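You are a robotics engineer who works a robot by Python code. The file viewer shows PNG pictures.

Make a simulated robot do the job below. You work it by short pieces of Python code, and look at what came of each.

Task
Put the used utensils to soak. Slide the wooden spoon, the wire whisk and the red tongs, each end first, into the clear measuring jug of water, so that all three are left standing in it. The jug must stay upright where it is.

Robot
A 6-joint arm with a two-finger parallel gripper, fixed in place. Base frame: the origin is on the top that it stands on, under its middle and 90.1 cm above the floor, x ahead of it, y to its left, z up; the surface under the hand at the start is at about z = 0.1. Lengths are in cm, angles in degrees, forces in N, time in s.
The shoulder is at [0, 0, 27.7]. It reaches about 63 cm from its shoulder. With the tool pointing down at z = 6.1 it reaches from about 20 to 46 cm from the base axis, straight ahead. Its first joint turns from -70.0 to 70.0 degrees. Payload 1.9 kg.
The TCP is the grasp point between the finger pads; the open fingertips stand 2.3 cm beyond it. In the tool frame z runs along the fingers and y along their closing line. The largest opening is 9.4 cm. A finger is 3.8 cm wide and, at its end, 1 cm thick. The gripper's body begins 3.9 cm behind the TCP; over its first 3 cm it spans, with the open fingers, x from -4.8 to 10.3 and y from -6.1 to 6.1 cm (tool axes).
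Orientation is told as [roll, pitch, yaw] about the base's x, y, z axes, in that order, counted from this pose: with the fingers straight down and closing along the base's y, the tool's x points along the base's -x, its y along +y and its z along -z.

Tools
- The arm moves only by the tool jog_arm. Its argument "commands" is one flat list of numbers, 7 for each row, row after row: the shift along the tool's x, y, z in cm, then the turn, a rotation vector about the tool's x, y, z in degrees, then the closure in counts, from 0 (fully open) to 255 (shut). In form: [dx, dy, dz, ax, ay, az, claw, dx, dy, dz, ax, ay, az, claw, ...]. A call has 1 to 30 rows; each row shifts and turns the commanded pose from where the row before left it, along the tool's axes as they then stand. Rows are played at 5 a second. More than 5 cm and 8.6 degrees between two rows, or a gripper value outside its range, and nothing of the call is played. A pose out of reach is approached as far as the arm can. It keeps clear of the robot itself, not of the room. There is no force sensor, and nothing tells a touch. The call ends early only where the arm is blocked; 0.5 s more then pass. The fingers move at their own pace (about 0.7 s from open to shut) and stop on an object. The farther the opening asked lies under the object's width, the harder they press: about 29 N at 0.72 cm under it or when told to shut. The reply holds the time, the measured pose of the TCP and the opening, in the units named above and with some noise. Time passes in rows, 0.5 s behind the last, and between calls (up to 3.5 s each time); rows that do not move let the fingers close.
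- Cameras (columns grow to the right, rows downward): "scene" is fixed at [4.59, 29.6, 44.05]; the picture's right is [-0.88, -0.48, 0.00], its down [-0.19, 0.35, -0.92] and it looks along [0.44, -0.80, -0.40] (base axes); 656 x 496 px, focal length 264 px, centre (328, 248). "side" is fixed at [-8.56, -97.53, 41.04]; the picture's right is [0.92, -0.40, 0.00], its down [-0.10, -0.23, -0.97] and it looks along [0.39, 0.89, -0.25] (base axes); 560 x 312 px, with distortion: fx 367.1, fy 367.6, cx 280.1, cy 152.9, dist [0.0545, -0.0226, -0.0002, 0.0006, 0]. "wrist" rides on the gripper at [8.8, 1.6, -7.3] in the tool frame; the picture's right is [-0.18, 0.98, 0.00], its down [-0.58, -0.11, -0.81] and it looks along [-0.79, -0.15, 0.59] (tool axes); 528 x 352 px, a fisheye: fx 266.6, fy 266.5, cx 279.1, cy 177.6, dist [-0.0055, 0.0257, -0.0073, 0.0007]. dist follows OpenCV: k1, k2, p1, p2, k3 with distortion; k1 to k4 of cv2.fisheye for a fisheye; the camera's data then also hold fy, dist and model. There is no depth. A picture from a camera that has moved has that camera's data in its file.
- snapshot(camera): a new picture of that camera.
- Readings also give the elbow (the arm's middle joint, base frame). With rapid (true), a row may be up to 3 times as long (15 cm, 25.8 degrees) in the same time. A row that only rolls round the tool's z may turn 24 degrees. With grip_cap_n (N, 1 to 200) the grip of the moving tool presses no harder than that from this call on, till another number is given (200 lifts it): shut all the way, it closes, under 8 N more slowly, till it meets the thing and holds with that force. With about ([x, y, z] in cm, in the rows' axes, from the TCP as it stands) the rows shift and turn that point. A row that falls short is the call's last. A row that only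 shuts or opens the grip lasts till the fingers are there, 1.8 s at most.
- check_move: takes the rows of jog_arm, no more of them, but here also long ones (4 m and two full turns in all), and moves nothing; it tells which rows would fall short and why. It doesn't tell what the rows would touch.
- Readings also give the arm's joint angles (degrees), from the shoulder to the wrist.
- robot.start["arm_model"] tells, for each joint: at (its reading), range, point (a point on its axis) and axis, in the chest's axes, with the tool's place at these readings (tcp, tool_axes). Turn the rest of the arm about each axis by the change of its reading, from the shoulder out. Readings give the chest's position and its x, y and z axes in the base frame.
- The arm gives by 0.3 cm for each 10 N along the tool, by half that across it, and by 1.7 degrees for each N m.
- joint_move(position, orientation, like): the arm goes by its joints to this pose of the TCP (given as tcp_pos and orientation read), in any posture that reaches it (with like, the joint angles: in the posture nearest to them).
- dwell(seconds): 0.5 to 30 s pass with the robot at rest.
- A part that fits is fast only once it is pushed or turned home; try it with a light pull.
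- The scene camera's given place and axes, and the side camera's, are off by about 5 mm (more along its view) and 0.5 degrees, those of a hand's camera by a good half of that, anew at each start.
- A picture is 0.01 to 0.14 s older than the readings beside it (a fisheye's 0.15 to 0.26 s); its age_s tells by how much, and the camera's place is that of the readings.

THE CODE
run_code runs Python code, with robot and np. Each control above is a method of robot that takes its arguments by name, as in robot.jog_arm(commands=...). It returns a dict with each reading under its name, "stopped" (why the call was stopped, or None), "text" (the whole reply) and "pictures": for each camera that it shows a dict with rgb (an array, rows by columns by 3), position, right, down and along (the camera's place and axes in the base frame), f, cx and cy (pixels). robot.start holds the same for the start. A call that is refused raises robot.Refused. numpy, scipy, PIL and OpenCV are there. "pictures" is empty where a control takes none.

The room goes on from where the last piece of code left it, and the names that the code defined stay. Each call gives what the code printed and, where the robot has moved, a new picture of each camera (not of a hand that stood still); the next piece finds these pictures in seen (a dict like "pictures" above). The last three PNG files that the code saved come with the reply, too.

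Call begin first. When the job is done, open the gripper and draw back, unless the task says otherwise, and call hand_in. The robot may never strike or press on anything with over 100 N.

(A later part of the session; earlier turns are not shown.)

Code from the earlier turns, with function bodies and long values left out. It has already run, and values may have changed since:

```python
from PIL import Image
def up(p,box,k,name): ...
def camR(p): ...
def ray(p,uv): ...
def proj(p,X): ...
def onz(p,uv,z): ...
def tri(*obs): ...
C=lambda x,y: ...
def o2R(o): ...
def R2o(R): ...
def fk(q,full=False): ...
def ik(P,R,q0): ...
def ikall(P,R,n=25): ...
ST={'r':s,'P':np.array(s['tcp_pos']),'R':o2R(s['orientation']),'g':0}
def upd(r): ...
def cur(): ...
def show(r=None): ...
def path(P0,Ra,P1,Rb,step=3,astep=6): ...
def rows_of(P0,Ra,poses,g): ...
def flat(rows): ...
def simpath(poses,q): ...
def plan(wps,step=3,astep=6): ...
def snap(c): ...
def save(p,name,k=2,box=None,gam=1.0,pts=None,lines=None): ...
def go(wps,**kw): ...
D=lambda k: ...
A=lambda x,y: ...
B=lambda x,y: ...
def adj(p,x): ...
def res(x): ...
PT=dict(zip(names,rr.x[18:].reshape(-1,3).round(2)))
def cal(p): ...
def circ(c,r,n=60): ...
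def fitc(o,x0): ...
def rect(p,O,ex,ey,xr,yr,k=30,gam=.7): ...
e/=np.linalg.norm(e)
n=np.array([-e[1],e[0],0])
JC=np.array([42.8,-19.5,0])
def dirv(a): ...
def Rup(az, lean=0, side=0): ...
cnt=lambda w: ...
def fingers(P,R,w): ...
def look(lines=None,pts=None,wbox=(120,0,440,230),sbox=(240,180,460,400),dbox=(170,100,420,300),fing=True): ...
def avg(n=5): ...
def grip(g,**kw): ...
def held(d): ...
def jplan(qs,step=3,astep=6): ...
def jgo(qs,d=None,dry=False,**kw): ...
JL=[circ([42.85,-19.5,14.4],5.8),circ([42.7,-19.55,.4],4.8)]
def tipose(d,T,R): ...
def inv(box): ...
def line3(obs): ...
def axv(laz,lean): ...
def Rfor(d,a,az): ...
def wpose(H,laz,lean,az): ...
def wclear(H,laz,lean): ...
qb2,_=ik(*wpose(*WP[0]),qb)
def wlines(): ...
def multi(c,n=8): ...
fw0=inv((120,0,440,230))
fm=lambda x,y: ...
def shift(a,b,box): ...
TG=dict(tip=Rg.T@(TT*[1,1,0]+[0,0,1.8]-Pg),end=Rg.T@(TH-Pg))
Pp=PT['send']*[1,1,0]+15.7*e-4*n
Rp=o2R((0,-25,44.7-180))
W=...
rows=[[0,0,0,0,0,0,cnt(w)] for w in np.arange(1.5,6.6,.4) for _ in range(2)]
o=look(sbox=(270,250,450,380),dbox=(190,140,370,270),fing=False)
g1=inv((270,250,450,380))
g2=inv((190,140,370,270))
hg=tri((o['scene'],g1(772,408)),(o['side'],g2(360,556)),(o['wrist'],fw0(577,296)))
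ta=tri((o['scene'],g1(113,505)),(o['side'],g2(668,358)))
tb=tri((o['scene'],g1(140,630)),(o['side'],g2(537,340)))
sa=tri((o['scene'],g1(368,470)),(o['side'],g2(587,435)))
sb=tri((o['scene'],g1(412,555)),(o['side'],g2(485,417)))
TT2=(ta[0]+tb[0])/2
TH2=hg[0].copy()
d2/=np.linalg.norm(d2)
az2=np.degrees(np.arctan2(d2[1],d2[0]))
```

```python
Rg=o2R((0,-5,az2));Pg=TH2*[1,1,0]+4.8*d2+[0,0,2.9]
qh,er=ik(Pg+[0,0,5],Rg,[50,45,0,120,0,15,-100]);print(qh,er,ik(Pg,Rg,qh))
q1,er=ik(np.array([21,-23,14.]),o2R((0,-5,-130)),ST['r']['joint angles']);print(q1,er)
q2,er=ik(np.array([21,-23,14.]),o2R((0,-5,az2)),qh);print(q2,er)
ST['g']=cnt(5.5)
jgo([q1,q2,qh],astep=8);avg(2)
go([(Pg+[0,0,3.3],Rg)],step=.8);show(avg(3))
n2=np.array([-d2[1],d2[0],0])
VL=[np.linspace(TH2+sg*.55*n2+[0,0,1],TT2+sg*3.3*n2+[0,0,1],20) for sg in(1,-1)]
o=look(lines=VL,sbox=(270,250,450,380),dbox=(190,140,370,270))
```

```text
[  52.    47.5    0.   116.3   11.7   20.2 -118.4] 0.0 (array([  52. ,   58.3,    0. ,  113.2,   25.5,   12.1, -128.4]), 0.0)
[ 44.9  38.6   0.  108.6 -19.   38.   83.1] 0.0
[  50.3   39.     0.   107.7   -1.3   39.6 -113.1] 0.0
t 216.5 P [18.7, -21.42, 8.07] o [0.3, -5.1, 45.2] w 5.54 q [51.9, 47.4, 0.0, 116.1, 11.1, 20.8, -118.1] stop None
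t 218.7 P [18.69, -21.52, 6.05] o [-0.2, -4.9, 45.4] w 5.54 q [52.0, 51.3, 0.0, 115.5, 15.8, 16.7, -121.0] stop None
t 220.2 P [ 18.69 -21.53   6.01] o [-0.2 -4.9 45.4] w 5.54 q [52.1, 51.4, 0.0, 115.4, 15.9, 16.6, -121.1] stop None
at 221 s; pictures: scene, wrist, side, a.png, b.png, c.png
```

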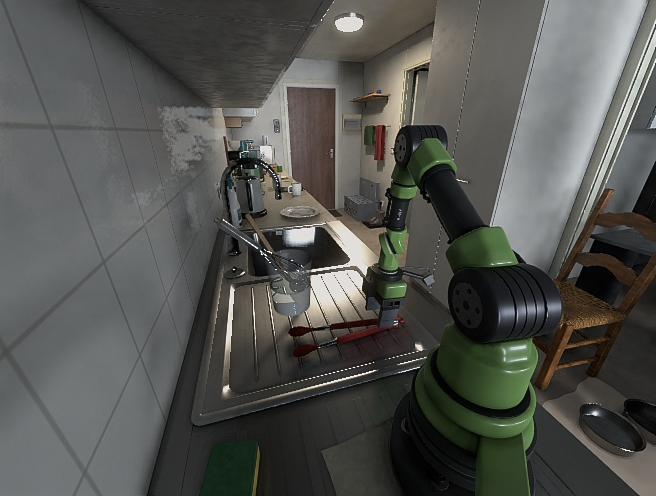

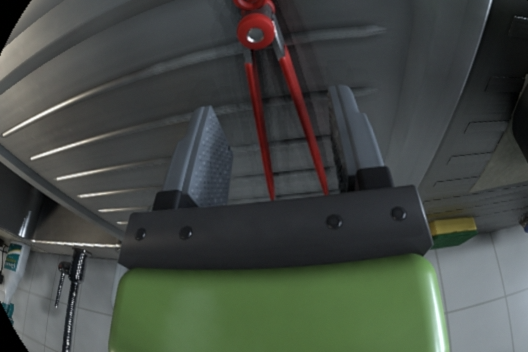

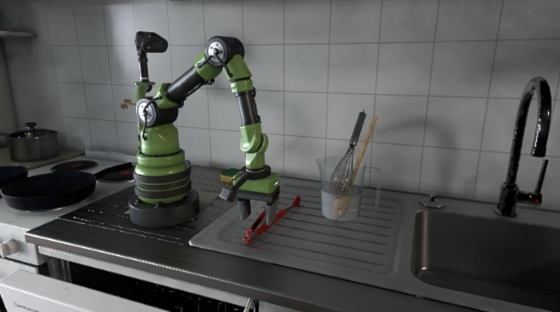

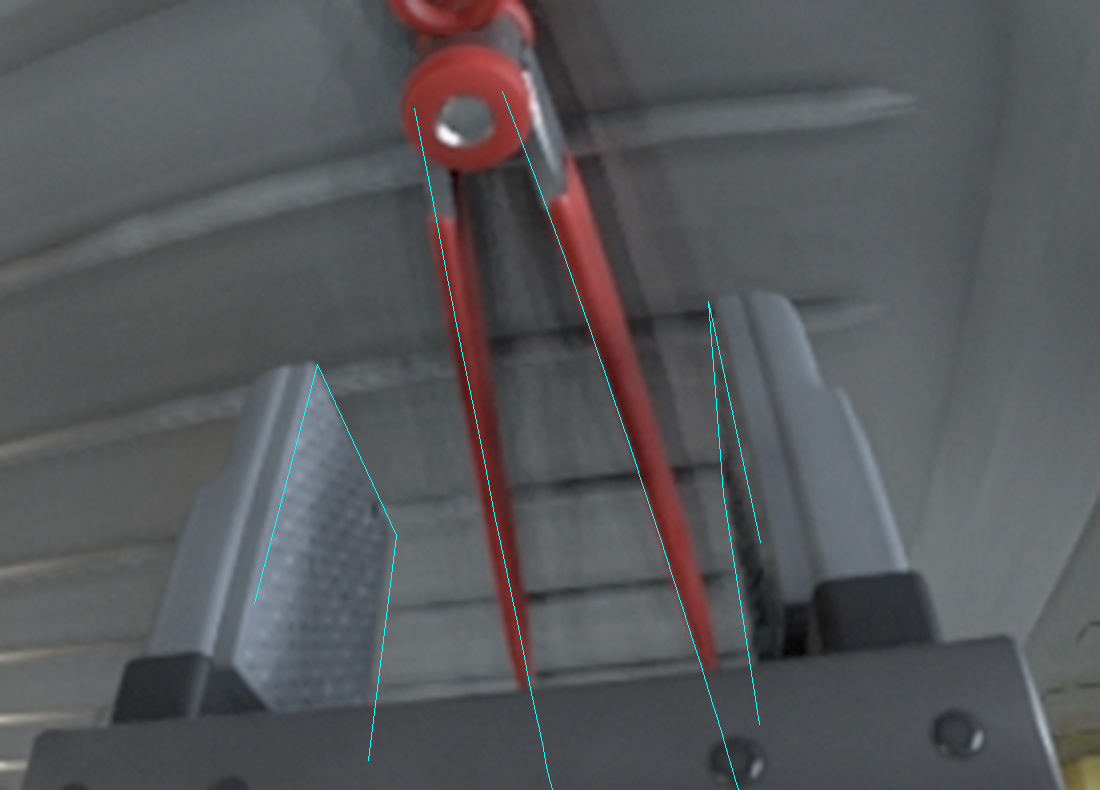

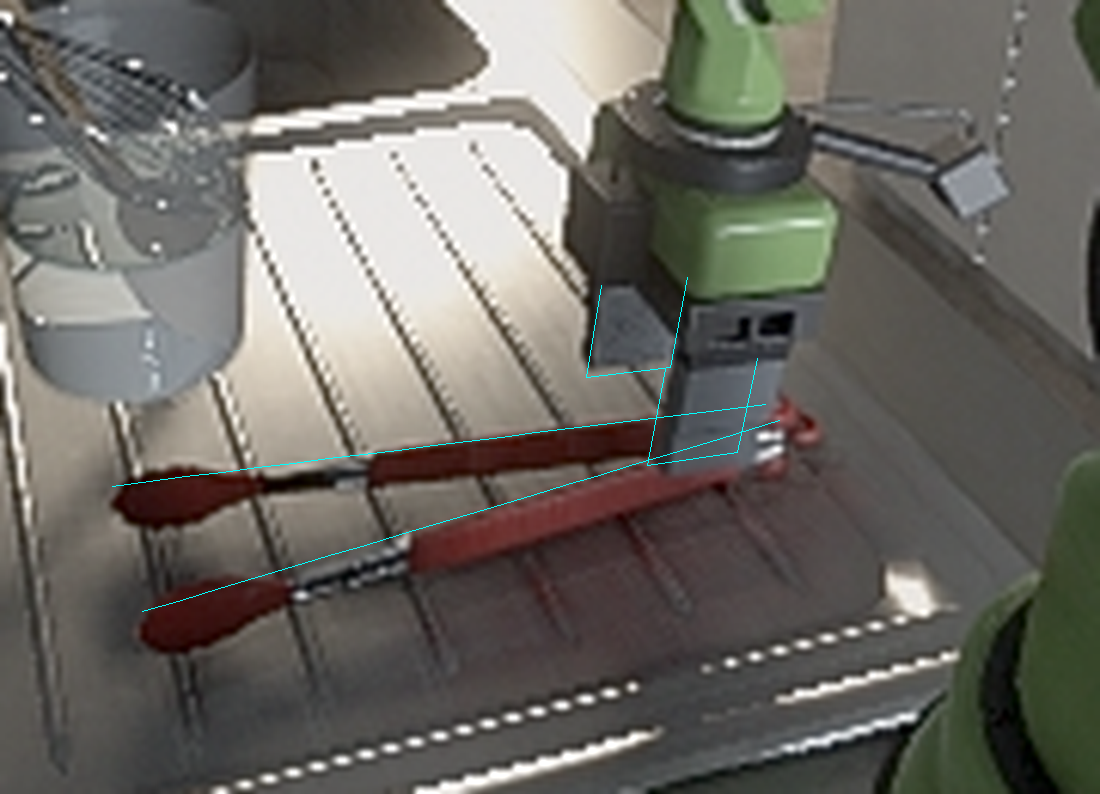

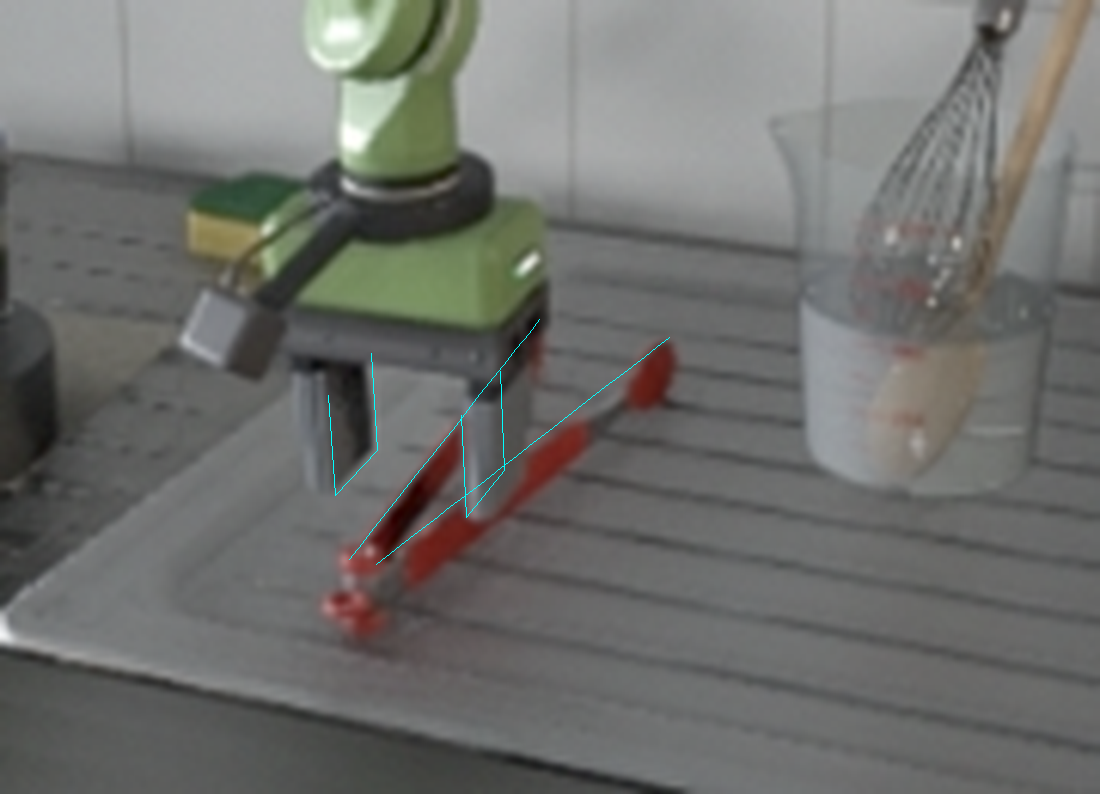

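```python
go([(Pg+0.08*n2,Rg)],step=.7);show(avg(2))
for w in(3.4,2.9,2.5,2.1,1.7):grip(cnt(w))
grip(255,grip_cap_n=28)
avg(2);P_,R_=cur()
TG=dict(tip=R_.T@(TH2+26.1*d2-P_),end=R_.T@(TH2-P_));print(TG)
go([(P_+[0,0,7],Rg)],step=1);show(avg(2))
o=look(lines=[held(TG)],sbox=(270,230,450,360),dbox=(190,140,370,270),fing=False)
```

```text
t 222.2 P [18.63, -21.61, 2.93] o [-0.1, -4.9, 44.8] w 5.54 q [52.3, 58.1, 0.0, 113.4, 26.1, 11.8, -128.7] stop None
t 223.2 P [ 18.62 -21.61   2.92] o [-0.1 -4.9 44.8] w 5.54 q [52.3, 58.2, 0.0, 113.4, 26.1, 11.7, -128.7] stop None
t 224.5 P [18.62, -21.61, 2.93] o [-0.1, -4.9, 44.8] w 3.45 q [52.3, 58.2, 0.0, 113.4, 26.1, 11.7, -128.7] stop None
t 226.0 P [18.62, -21.61, 2.92] o [-0.1, -4.9, 44.8] w 3.03 q [52.3, 58.2, 0.0, 113.4, 26.1, 11.8, -128.7] stop None
t 227.3 P [18.62, -21.61, 2.91] o [-0.1, -4.9, 44.9] w 2.52 q [52.3, 58.2, 0.0, 113.3, 26.0, 11.8, -128.7] stop None
t 228.3 P [18.62, -21.6, 2.91] o [-0.1, -4.9, 44.9] w 2.17 q [52.3, 58.2, 0.0, 113.3, 25.9, 11.9, -128.7] stop None
t 229.5 P [18.62, -21.6, 2.91] o [-0.1, -5.0, 44.7] w 1.82 q [52.3, 58.2, 0.0, 113.3, 25.9, 11.9, -128.6] stop None
t 230.7 P [18.61, -21.6, 2.92] o [-0.1, -5.0, 44.7] w 1.44 q [52.3, 58.2, 0.0, 113.3, 25.9, 11.9, -128.6] stop None
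{'tip': array([-21.1669859 ,   0.20729267,   3.0761744 ]), 'end': array([4.83305569, 0.02019249, 0.8017886 ])}
t 233.7 P [18.58, -21.73, 9.79] o [0.1, -4.9, 45.4] w 1.44 q [52.3, 43.4, 0.0, 116.7, 7.3, 24.5, -116.5] stop None
t 234.7 P [ 18.64 -21.65  10.  ] o [ 0.1 -4.9 45.4] w 1.44 q [52.1, 43.3, 0.0, 116.7, 7.3, 24.5, -116.3] stop None
at 235 s; pictures: scene, wrist, side, a.png, b.png, c.png
```

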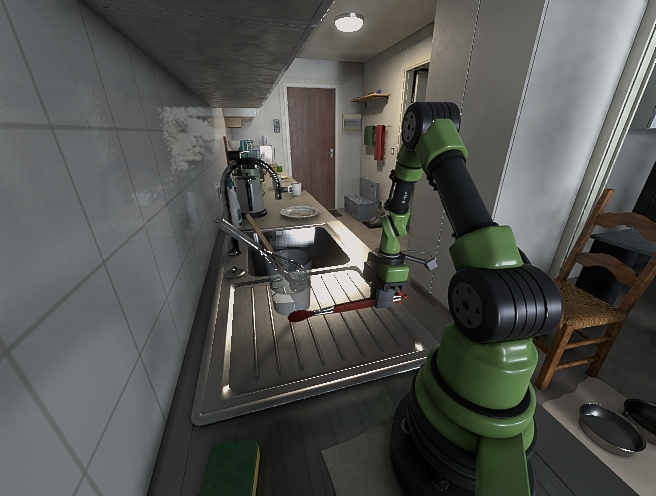

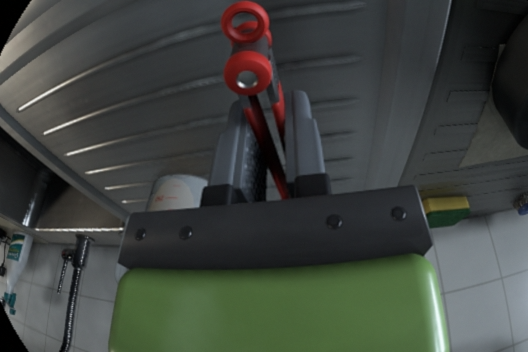

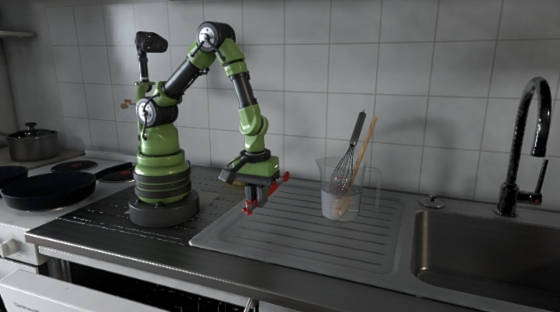

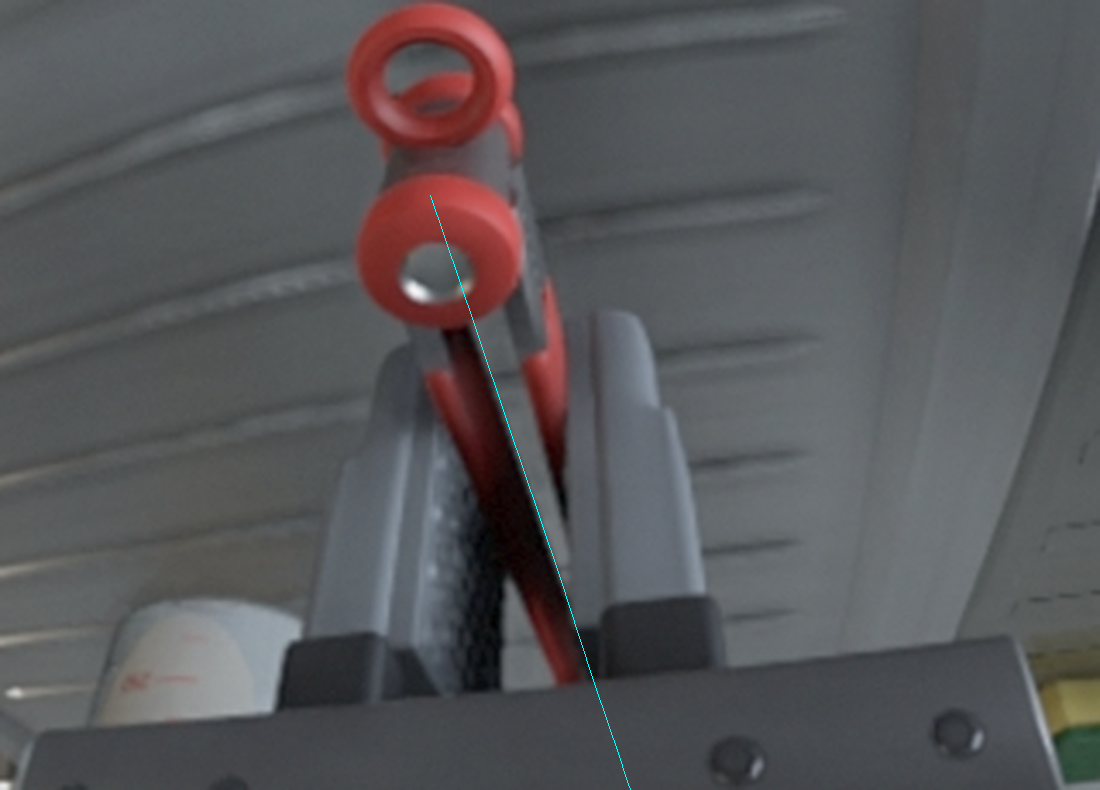

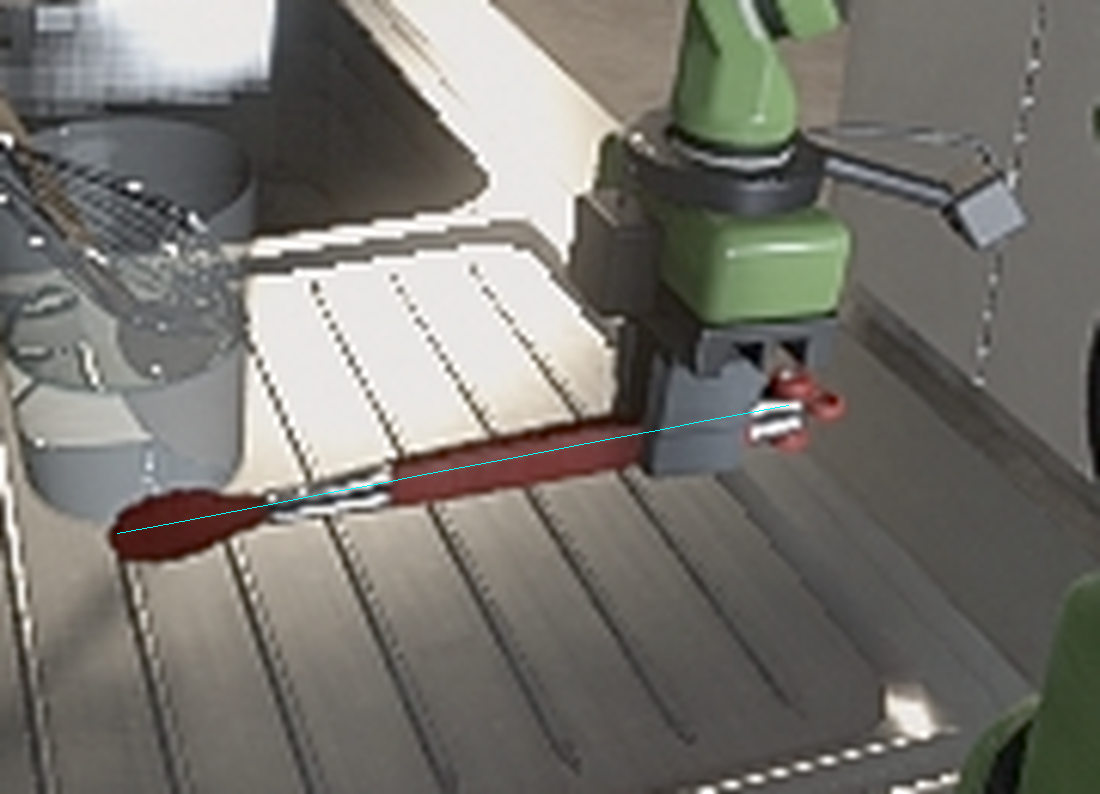

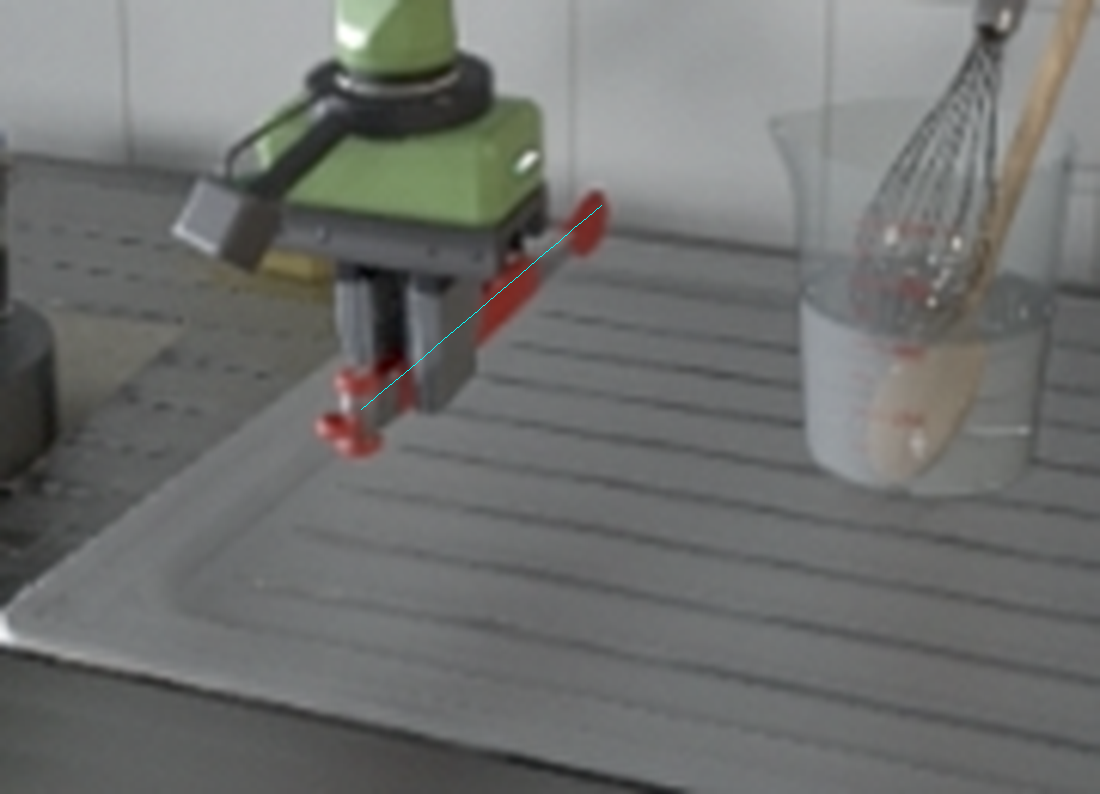

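```python
TG['tip']=np.array([-21.2,0.1,3.15]);TG['end']=np.array([4.8,0,1.0])
Rv=Rfor(TG,axv(0,0),15)
T0=np.array([32,-23.5,0])
qa,er=ik(np.array([19,-25,28.]),o2R((0,-5,45)),ST['r']['joint angles']);print(qa,er)
qv,er=ik(*tipose(TG,T0+[0,0,13],Rv),qb2);print(qv,er,ik(*tipose(TG,T0+[0,0,.5],Rv),qv))
jgo([qa,qv],TG,dry=True)
```

```text
[  55.4   22.6    0.    91.2  -17.2   79.5 -125.1] 0.0
[  62.6   31.8    0.   103.1  -56.7  -93.1 -106.9] 0.0 (array([  62.6,   53.1,    0. ,  105.6,  -50.5,  -97.3, -129.1]), 0.0)
0 [  53.   40.    0.  113.    4.   32. -118.] [ 19.3 -22.5  12.2] [34.1 -7.  11.1] [ 16.  -25.9  10.7] cam [ 10.5 -29.4  19.1]
2 [  54.   34.    0.  106.   -3.   48. -120.] [ 20. -24.  17.] [34.5 -8.3 16.2] [ 16.8 -27.4  15.5] cam [ 11.2 -31.   23.9]
4 [  54.   29.    0.   98.  -10.   64. -123.] [ 19.8 -24.9  22.4] [34.4 -9.2 21.4] [ 16.6 -28.3  20.9] cam [ 11.1 -31.8  29.3]
6 [  55.   23.    0.   91.  -17.   80. -125.] [ 19.  -25.1  28. ] [34.1 -9.8 26.8] [ 15.7 -28.4  26.6] cam [ 10.2 -31.7  35.1]
8 [  56.   23.    0.   92.  -20.   68. -124.] [ 18.7 -28.3  27.5] [ 32.4 -12.3  23.2] [ 15.7 -32.   26.7] cam [ 10.5 -34.2  35.8]
10 [  56.   24.    0.   93.  -23.   56. -123.] [ 18.8 -31.3  27.4] [ 30.9 -15.1  20.2] [ 16.1 -35.4  27.4] cam [ 11.1 -36.4  36.8]
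12 [  57.   25.    0.   94.  -25.   44. -121.] [ 19.2 -34.   27.8] [ 29.6 -18.1  17.9] [ 17.  -38.3  28.5] cam [ 12.  -38.2  37.9]
14 [  57.   25.    0.   94.  -28.   32. -120.] [ 20.  -36.2  28.5] [ 28.7 -21.   16.2] [ 18.3 -40.6  29.9] cam [ 13.3 -39.6  39.2]
16 [  58.   26.    0.   95.  -31.   20. -119.] [ 21.3 -37.9  29.5] [ 28.2 -23.8  15. ] [ 20.1 -42.2  31.5] cam [ 14.7 -40.5  40.6]
18 [  58.   26.    0.   96.  -34.    8. -118.] [ 22.8 -39.   30.5] [ 28.1 -26.2  14.2] [ 22.1 -43.1  33.2] cam [ 16.4 -40.9  41.8]
20 [  59.   27.    0.   97.  -36.   -4. -116.] [ 24.5 -39.4  31.6] [ 28.4 -28.1  13.8] [ 24.4 -43.1  34.7] cam [ 18.1 -40.7  43. ]
22 [  59.   28.    0.   98.  -39.  -16. -115.] [ 26.2 -39.1  32.6] [ 28.9 -29.5  13.6] [ 26.6 -42.4  36.2] cam [ 19.8 -40.   44. ]
24 [  60.   28.    0.   99.  -42.  -28. -114.] [ 28.  -38.1  33.5] [ 29.7 -30.3  13.6] [ 28.8 -40.9  37.4] cam [ 21.4 -38.9  44.8]
26 [  60.   29.    0.   99.  -44.  -40. -113.] [ 29.5 -36.4  34.1] [ 30.6 -30.4  13.6] [ 30.7 -38.7  38.3] cam [ 22.8 -37.3  45.4]
28 [  61.   30.    0.  100.  -47.  -51. -111.] [ 30.7 -34.2  34.6] [ 31.4 -29.8  13.6] [ 32.1 -35.9  39. ] cam [ 23.8 -35.4  45.7]
30 [  61.   30.    0.  101.  -50.  -63. -110.] [ 31.5 -31.6  34.8] [ 32.1 -28.6  13.5] [ 33.  -32.7  39.3] cam [ 24.5 -33.3  45.8]
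32 [  62.   31.    0.  102.  -53.  -75. -109.] [ 31.6 -28.6  34.8] [ 32.4 -26.9  13.4] [ 33.2 -29.1  39.4] cam [ 24.8 -30.9  45.7]
34 [  62.   31.    0.  103.  -55.  -87. -108.] [ 31.2 -25.5  34.6] [ 32.3 -24.7  13.2] [ 32.6 -25.4  39.3] cam [ 24.6 -28.5  45.5]
35 [  63.   32.    0.  103.  -57.  -93. -107.] [ 30.7 -23.9  34.4] [ 32.1 -23.5  13. ] [ 32.1 -23.6  39.1] cam [ 24.3 -27.4  45.3]
every row is in reach
at 235 s; pictures: scene, wrist, side
```

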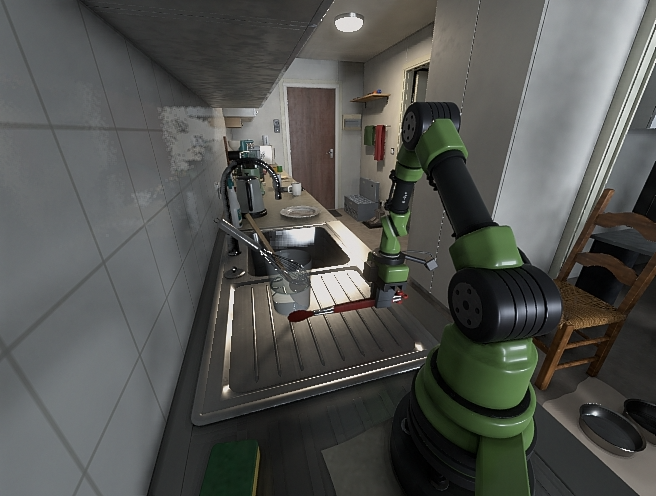

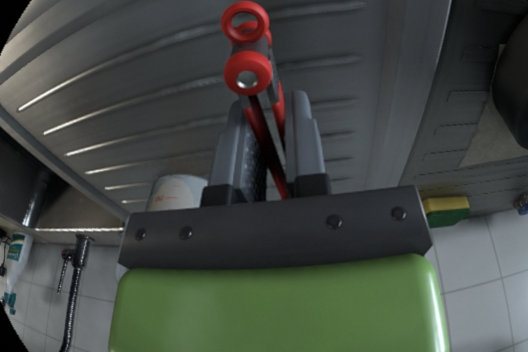

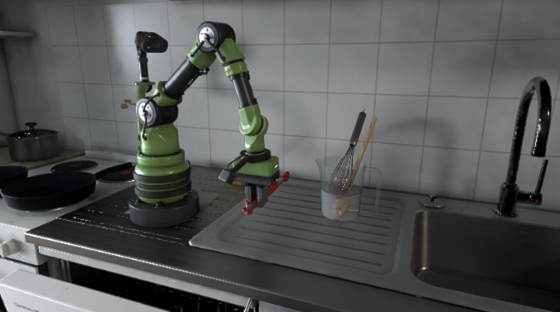

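```python
jgo([qa,qv],TG);avg(2)
go([tipose(TG,T0+[0,0,3],Rv)],step=1.5);avg(2)
go([tipose(TG,T0+[0,0,.7],Rv)],step=.6);avg(2)
w0=snap('wrist');ims=[w0['rgb'][0:200,190:350]]
for w in(2.25,2.65):
    grip(cnt(w));robot.dwell(seconds=2);ims.append(snap('wrist')['rgb'][0:200,190:350])
show(avg(2))
o=look(lines=[held(TG)],sbox=(270,190,400,340),dbox=(230,100,370,260),fing=False)
Image.fromarray(np.hstack(ims)).resize((1200,500),Image.LANCZOS).save('a.png')
```

```text
t 243.8 P [30.35, -23.91, 34.33] o [-4.3, 85.7, -169.2] w 1.39 q [63.2, 32.2, 0.0, 102.7, -56.6, -94.2, -106.3] stop None
t 246.7 P [30.82, -23.78, 24.31] o [-1.9, 85.3, -166.8] w 1.39 q [62.4, 48.5, 0.0, 106.0, -51.5, -96.4, -125.3] stop None
t 248.9 P [30.53, -23.91, 22.29] o [-1.7, 85.2, -167.1] w 1.39 q [62.7, 52.3, 0.0, 106.1, -50.4, -97.1, -129.0] stop None
t 251.0 P [30.53, -23.91, 22.26] o [-1.8, 85.2, -167.1] w 2.42 q [62.7, 52.4, 0.0, 106.1, -50.5, -97.0, -129.1] stop None
t 254.4 P [30.54, -23.93, 22.34] o [-5.2, 85.0, -170.6] w 2.71 q [62.7, 52.2, 0.0, 106.1, -50.7, -96.9, -128.6] stop None
t 257.4 P [ 30.54 -23.93  22.34] o [  -5.3    85.   -170.65] w 2.71 q [62.7, 52.2, 0.0, 106.1, -50.7, -96.8, -128.6] stop None
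at 258 s; pictures: scene, wrist, side, b.png, c.png, a.png
```

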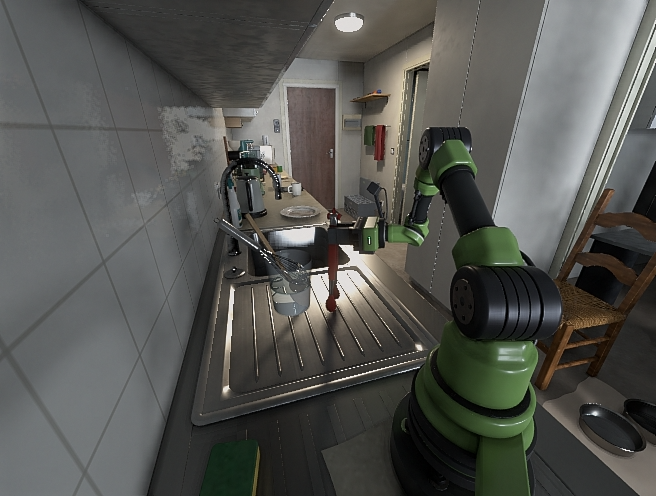

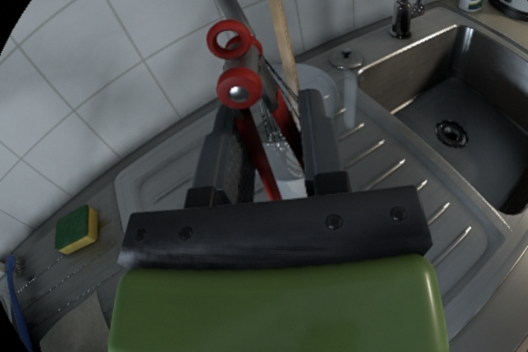

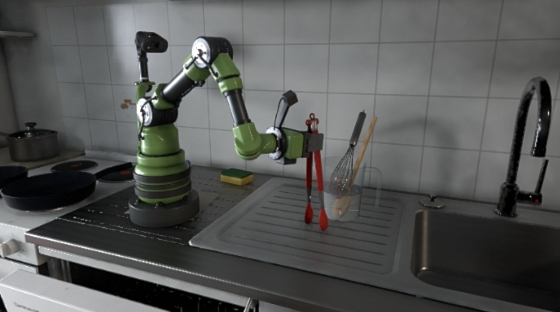

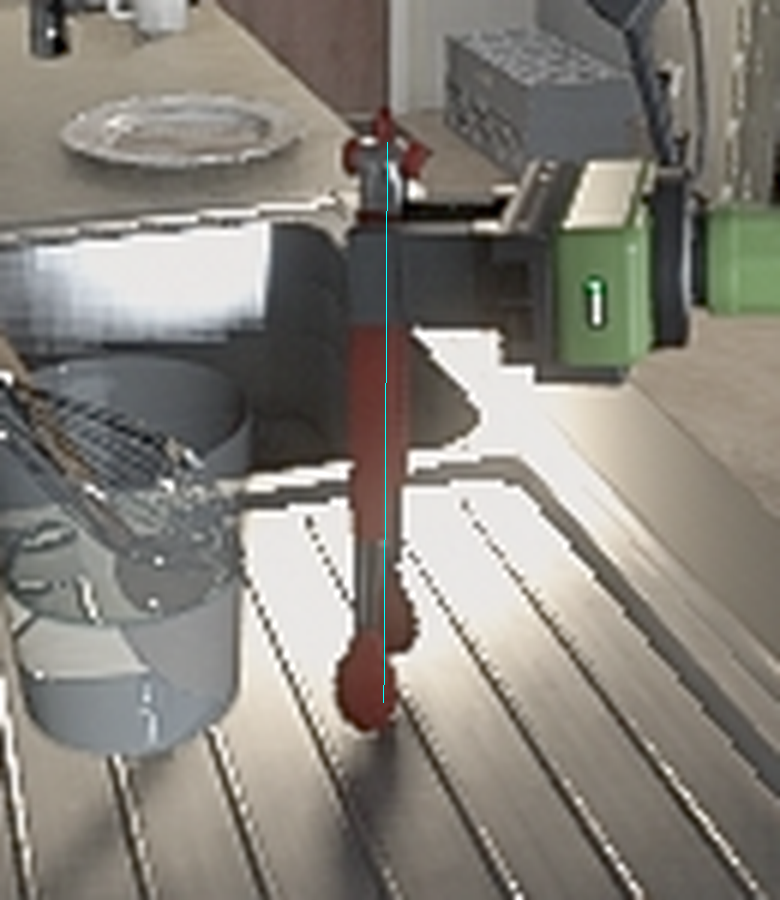

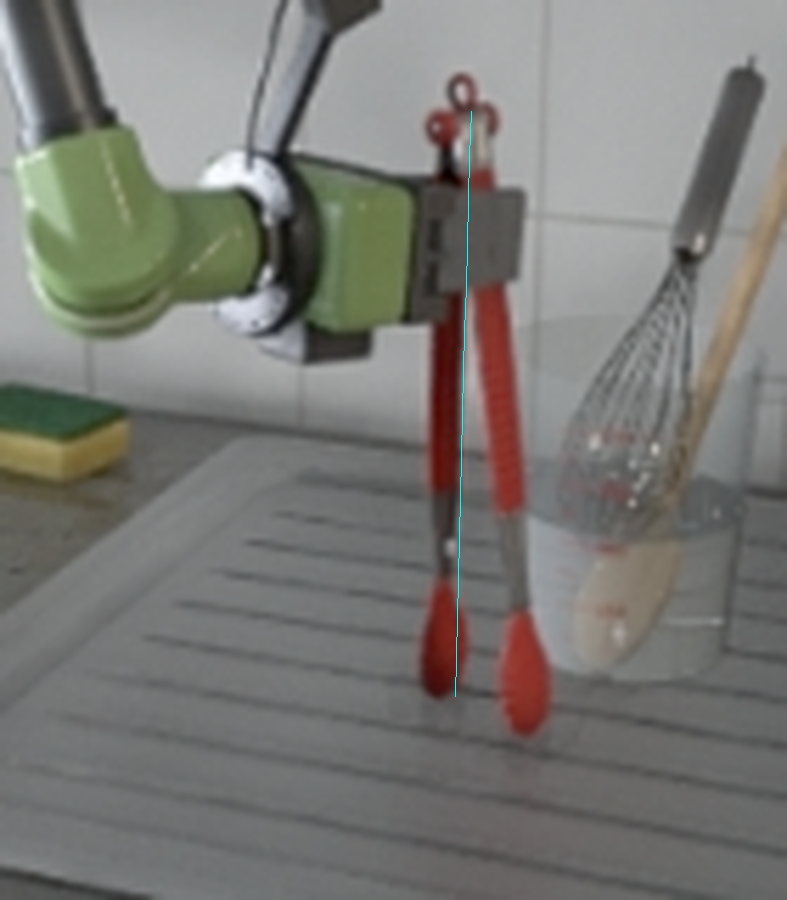

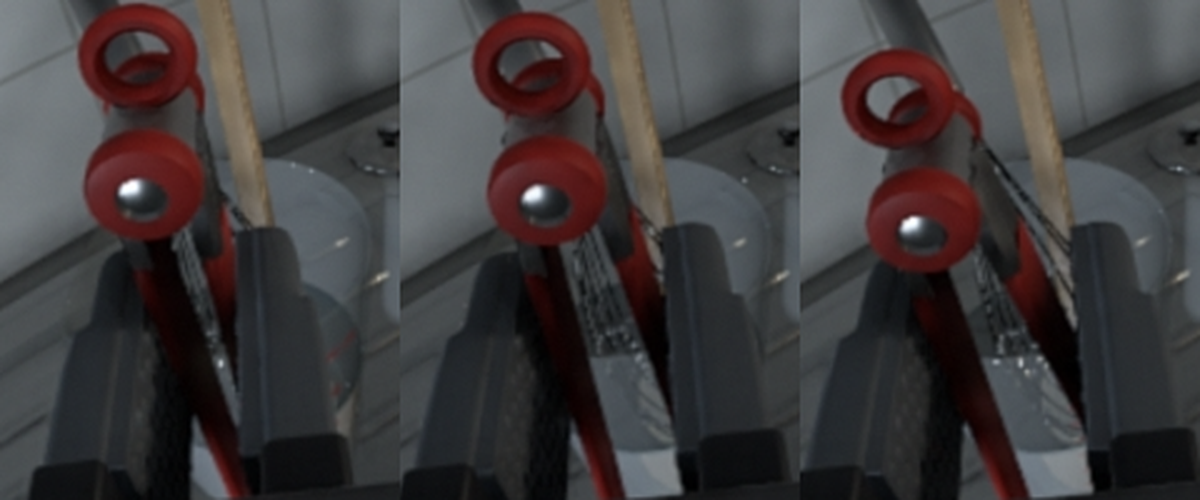

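```python
ims=[snap('wrist')['rgb'][0:200,190:350]]
P_,R_=cur()
go([(P_+[0,0,.8],R_)],step=.2);ims.append(snap('wrist')['rgb'][0:200,190:350])
robot.dwell(seconds=8);ims.append(snap('wrist')['rgb'][0:200,190:350])
show(avg(2))
o=look(lines=[held(TG)],sbox=(270,190,400,340),dbox=(230,100,370,260),fing=False)
Image.fromarray(np.hstack(ims)).resize((1200,500),Image.LANCZOS).save('a.png')
```

```text
t 259.3 P [30.58, -23.89, 23.0] o [-6.5, 85.1, -171.8] w 2.76 q [62.7, 50.8, 0.0, 106.3, -51.0, -96.5, -127.5] stop None
t 268.3 P [ 30.58 -23.88  23.02] o [  -6.2   84.9 -171.5] w 2.76 q [62.7, 50.8, 0.0, 106.3, -51.0, -96.5, -127.5] stop None
at 269 s; pictures: scene, wrist, side, b.png, c.png, a.png
```

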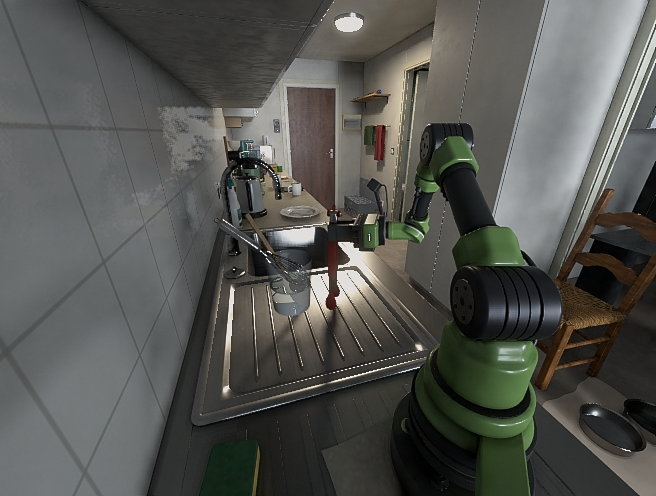

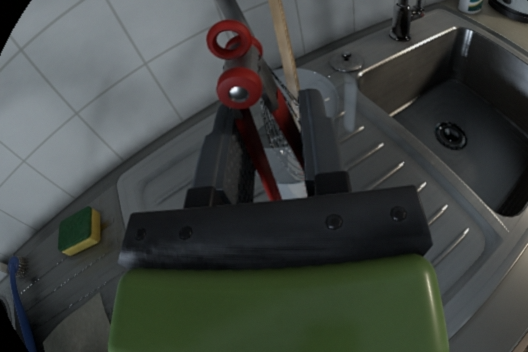

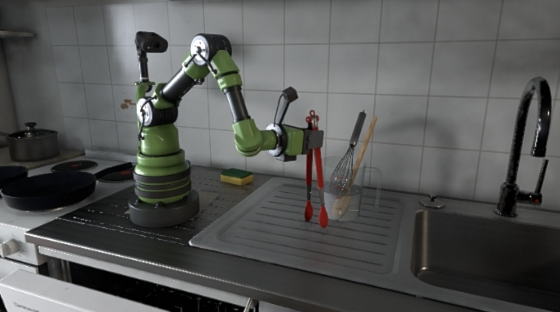

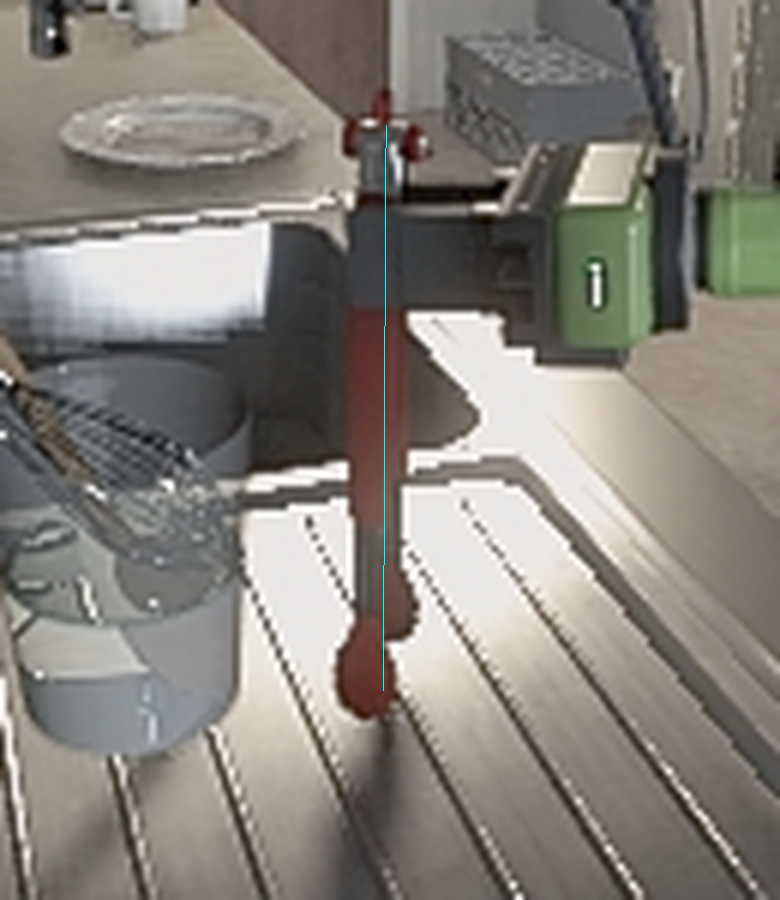

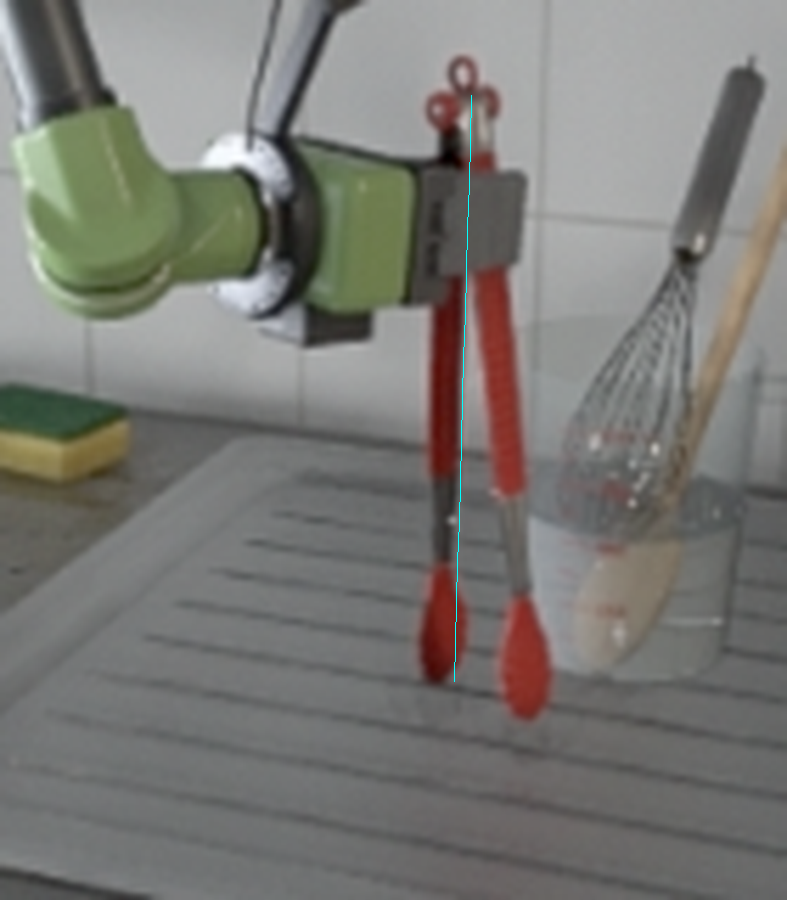

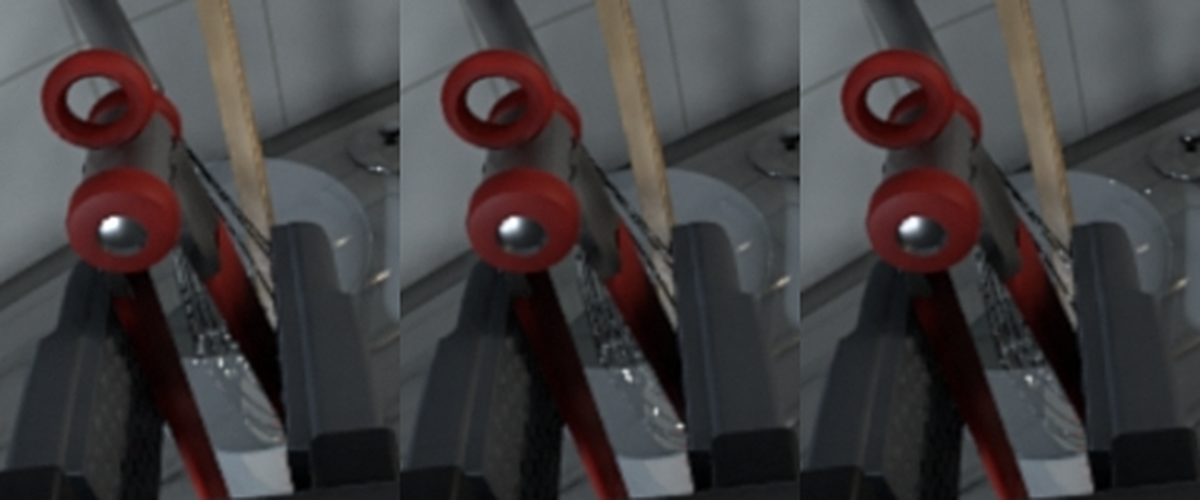

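```python
h1=inv((270,190,400,340));h2=inv((230,100,370,260))
P_,R_=cur()
tl=tri((o['scene'],h1(369,718)),(o['side'],h2(436,682)));tr=tri((o['scene'],h1(391,642)),(o['side'],h2(524,720)));print(tl,tr,np.linalg.norm(tl[0]-tr[0]))
rg=tri((o['scene'],h1(382,108)),(o['side'],h2(462,74)),(o['wrist'],(229,39)));print(rg)
TG=dict(tip=R_.T@((tl[0]+tr[0])/2-P_),end=R_.T@(rg[0]-P_));TB=[R_.T@(t[0]-P_) for t in(tl,tr)];print(TG,TB)
ims=[snap('wrist')['rgb'][0:200,190:350]]
T1=P_+R_@TG['tip'];T1[2]=1.0
go([tipose(TG,T1+[2,1,0],Rfor(TG,axv(195,0),15)),tipose(TG,T1+[3,1,0],Rfor(TG,axv(195,10),15))],step=.6,astep=1.5)
ims.append(snap('wrist')['rgb'][0:200,190:350]);avg(2)
go([tipose(TG,T1+[3,0,.2],Rfor(TG,axv(190,20),10))],step=.6,astep=1.5)
robot.dwell(seconds=3);ims.append(snap('wrist')['rgb'][0:200,190:350]);show(avg(2))
def tlines():
    P,R=cur();return [np.linspace(P+R@TG['end'],P+R@b,12) for b in TB]
o=look(lines=tlines(),sbox=(270,190,400,340),dbox=(230,100,370,260),fing=False)
Image.fromarray(np.hstack(ims)).resize((1200,500),Image.LANCZOS).save('a.png')
```

```text
(array([ 31.68, -22.03,   1.02]), [0.05, 0.05]) (array([ 33.24, -27.31,   1.31]), [0.14, 0.14]) 5.513265819820407
(array([ 31.82, -23.05,  28.49]), [0.03, 0.04, 0.04])
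{'tip': array([-21.61357203,   1.45028091,   3.54255763]), 'end': array([ 5.5682685 , -0.54126407,  0.9213138 ])} [array([-21.79188587,  -1.29968208,   3.47232442]), array([-21.43525819,   4.20024391,   3.61279084])]
t 271.6 P [30.6, -25.28, 22.26] o [-138.7, 83.7, 56.6] w 2.76 q [63.9, 58.7, 0.0, 100.2, -42.4, -110.0, -119.8] stop None
rows 8 bad [(6, 0.48), (7, 0.84)]
[  64.6   59.7    0.   100.3  -41.1 -112.  -119.7] 0.0
[  65.3   60.4    0.   100.8  -39.7 -114.1 -119.7] 0.0
[  66.1   61.1    0.   101.2  -38.4 -116.3 -119.7] 0.0
[  66.8   61.9    0.   101.6  -37.  -118.5 -119.6] 0.0
[  67.5   62.6    0.   101.9  -35.6 -120.7 -119.3] 0.0
[  68.    63.4    0.   102.2  -33.9 -123.  -119. ] 0.11
[  68.    64.3    0.   102.6  -31.6 -125.4 -118.7] 0.48
[  68.    65.3    0.   102.9  -29.1 -127.9 -118.2] 0.84
[  68.    65.3    0.   102.9  -29.1 -127.9 -118.2] 0.84
would fall short: row 6, 7, 8 (row 6: joint 1 at its end (1 is at the shoulder); short by 0.5 cm and 1.0 degrees; no clear posture reaches the last pose from here; it does with the tool turned by [3.0, -15.0, -1.0] degrees about the base axes)
Traceback (most recent call last):
  File "code43", line 11, in <module>
    go([tipose(TG,T1+[3,0,.2],Rfor(TG,axv(190,20),10))],step=.6,astep=1.5)
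    ~~^^^^^^^^^^^^^^^^^^^^^^^^^^^^^^^^^^^^^^^^^^^^^^^^^^^^^^^^^^^^^^^^^^^^
  File "code6", line 5, in go
    if r is None and not kw.get('dry'): raise RuntimeError('not played')
                                        ^^^^^^^^^^^^^^^^^^^^^^^^^^^^^^^^
RuntimeError: not played
at 273 s; pictures: scene, wrist, side
```

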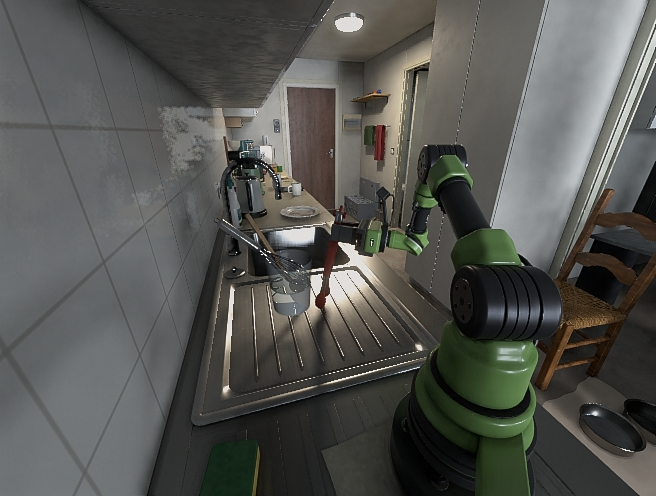

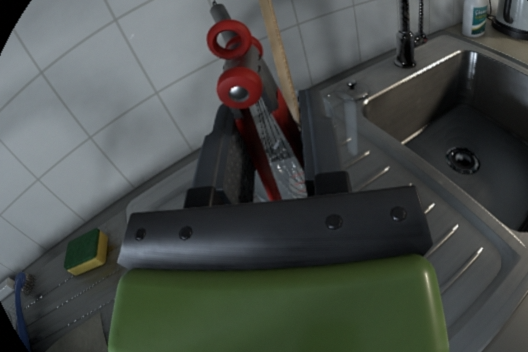

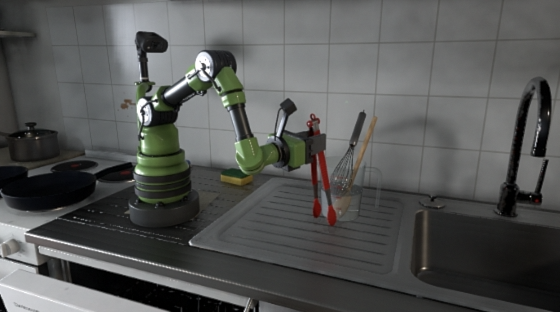

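```python
def tlines():
    P,R=cur();return [np.linspace(P+R@TG['end'],P+R@b,12) for b in TB]
VA=22;pv,qv_=dirv(VA),dirv(VA+90)
def tpose(p,q,z,lean,az=None):
    az=VA if az is None else az
    return tipose(TG,JC+p*pv+q*qv_+[0,0,z],Rfor(TG,axv(az+180,lean),az))
avg(2)
Rv=Rfor(TG,axv(195,2),15)
go([tipose(TG,[33,-24.3,3],Rv),tipose(TG,[33.5,-24,17],Rv)],step=.7,astep=1.5)
avg(2)
go([tpose(1.5,-.6,17.3,2)],step=.6,astep=1.5)
show(avg(3))
SB=(215,140,355,330);DB=(290,50,410,230)
o=look(lines=tlines()+JL,sbox=SB,dbox=DB,fing=False)
```

```text
t 279.5 P [31.15, -24.57, 38.77] o [-53.9, 84.8, 140.9] w 2.76 q [62.2, 28.5, 0.0, 95.9, -57.5, -92.9, -92.8] stop None
t 284.9 P [42.51, -20.33, 39.14] o [-45.5, 84.4, 156.2] w 2.76 q [44.3, 39.7, 0.0, 73.6, -61.7, -78.6, -87.4] stop None
t 286.4 P [ 42.5  -20.34  39.15] o [-45.4  84.4 156.3] w 2.76 q [44.4, 39.7, 0.0, 73.6, -61.7, -78.6, -87.4] stop None
at 287 s; pictures: scene, wrist, side, a.png, b.png, c.png
```

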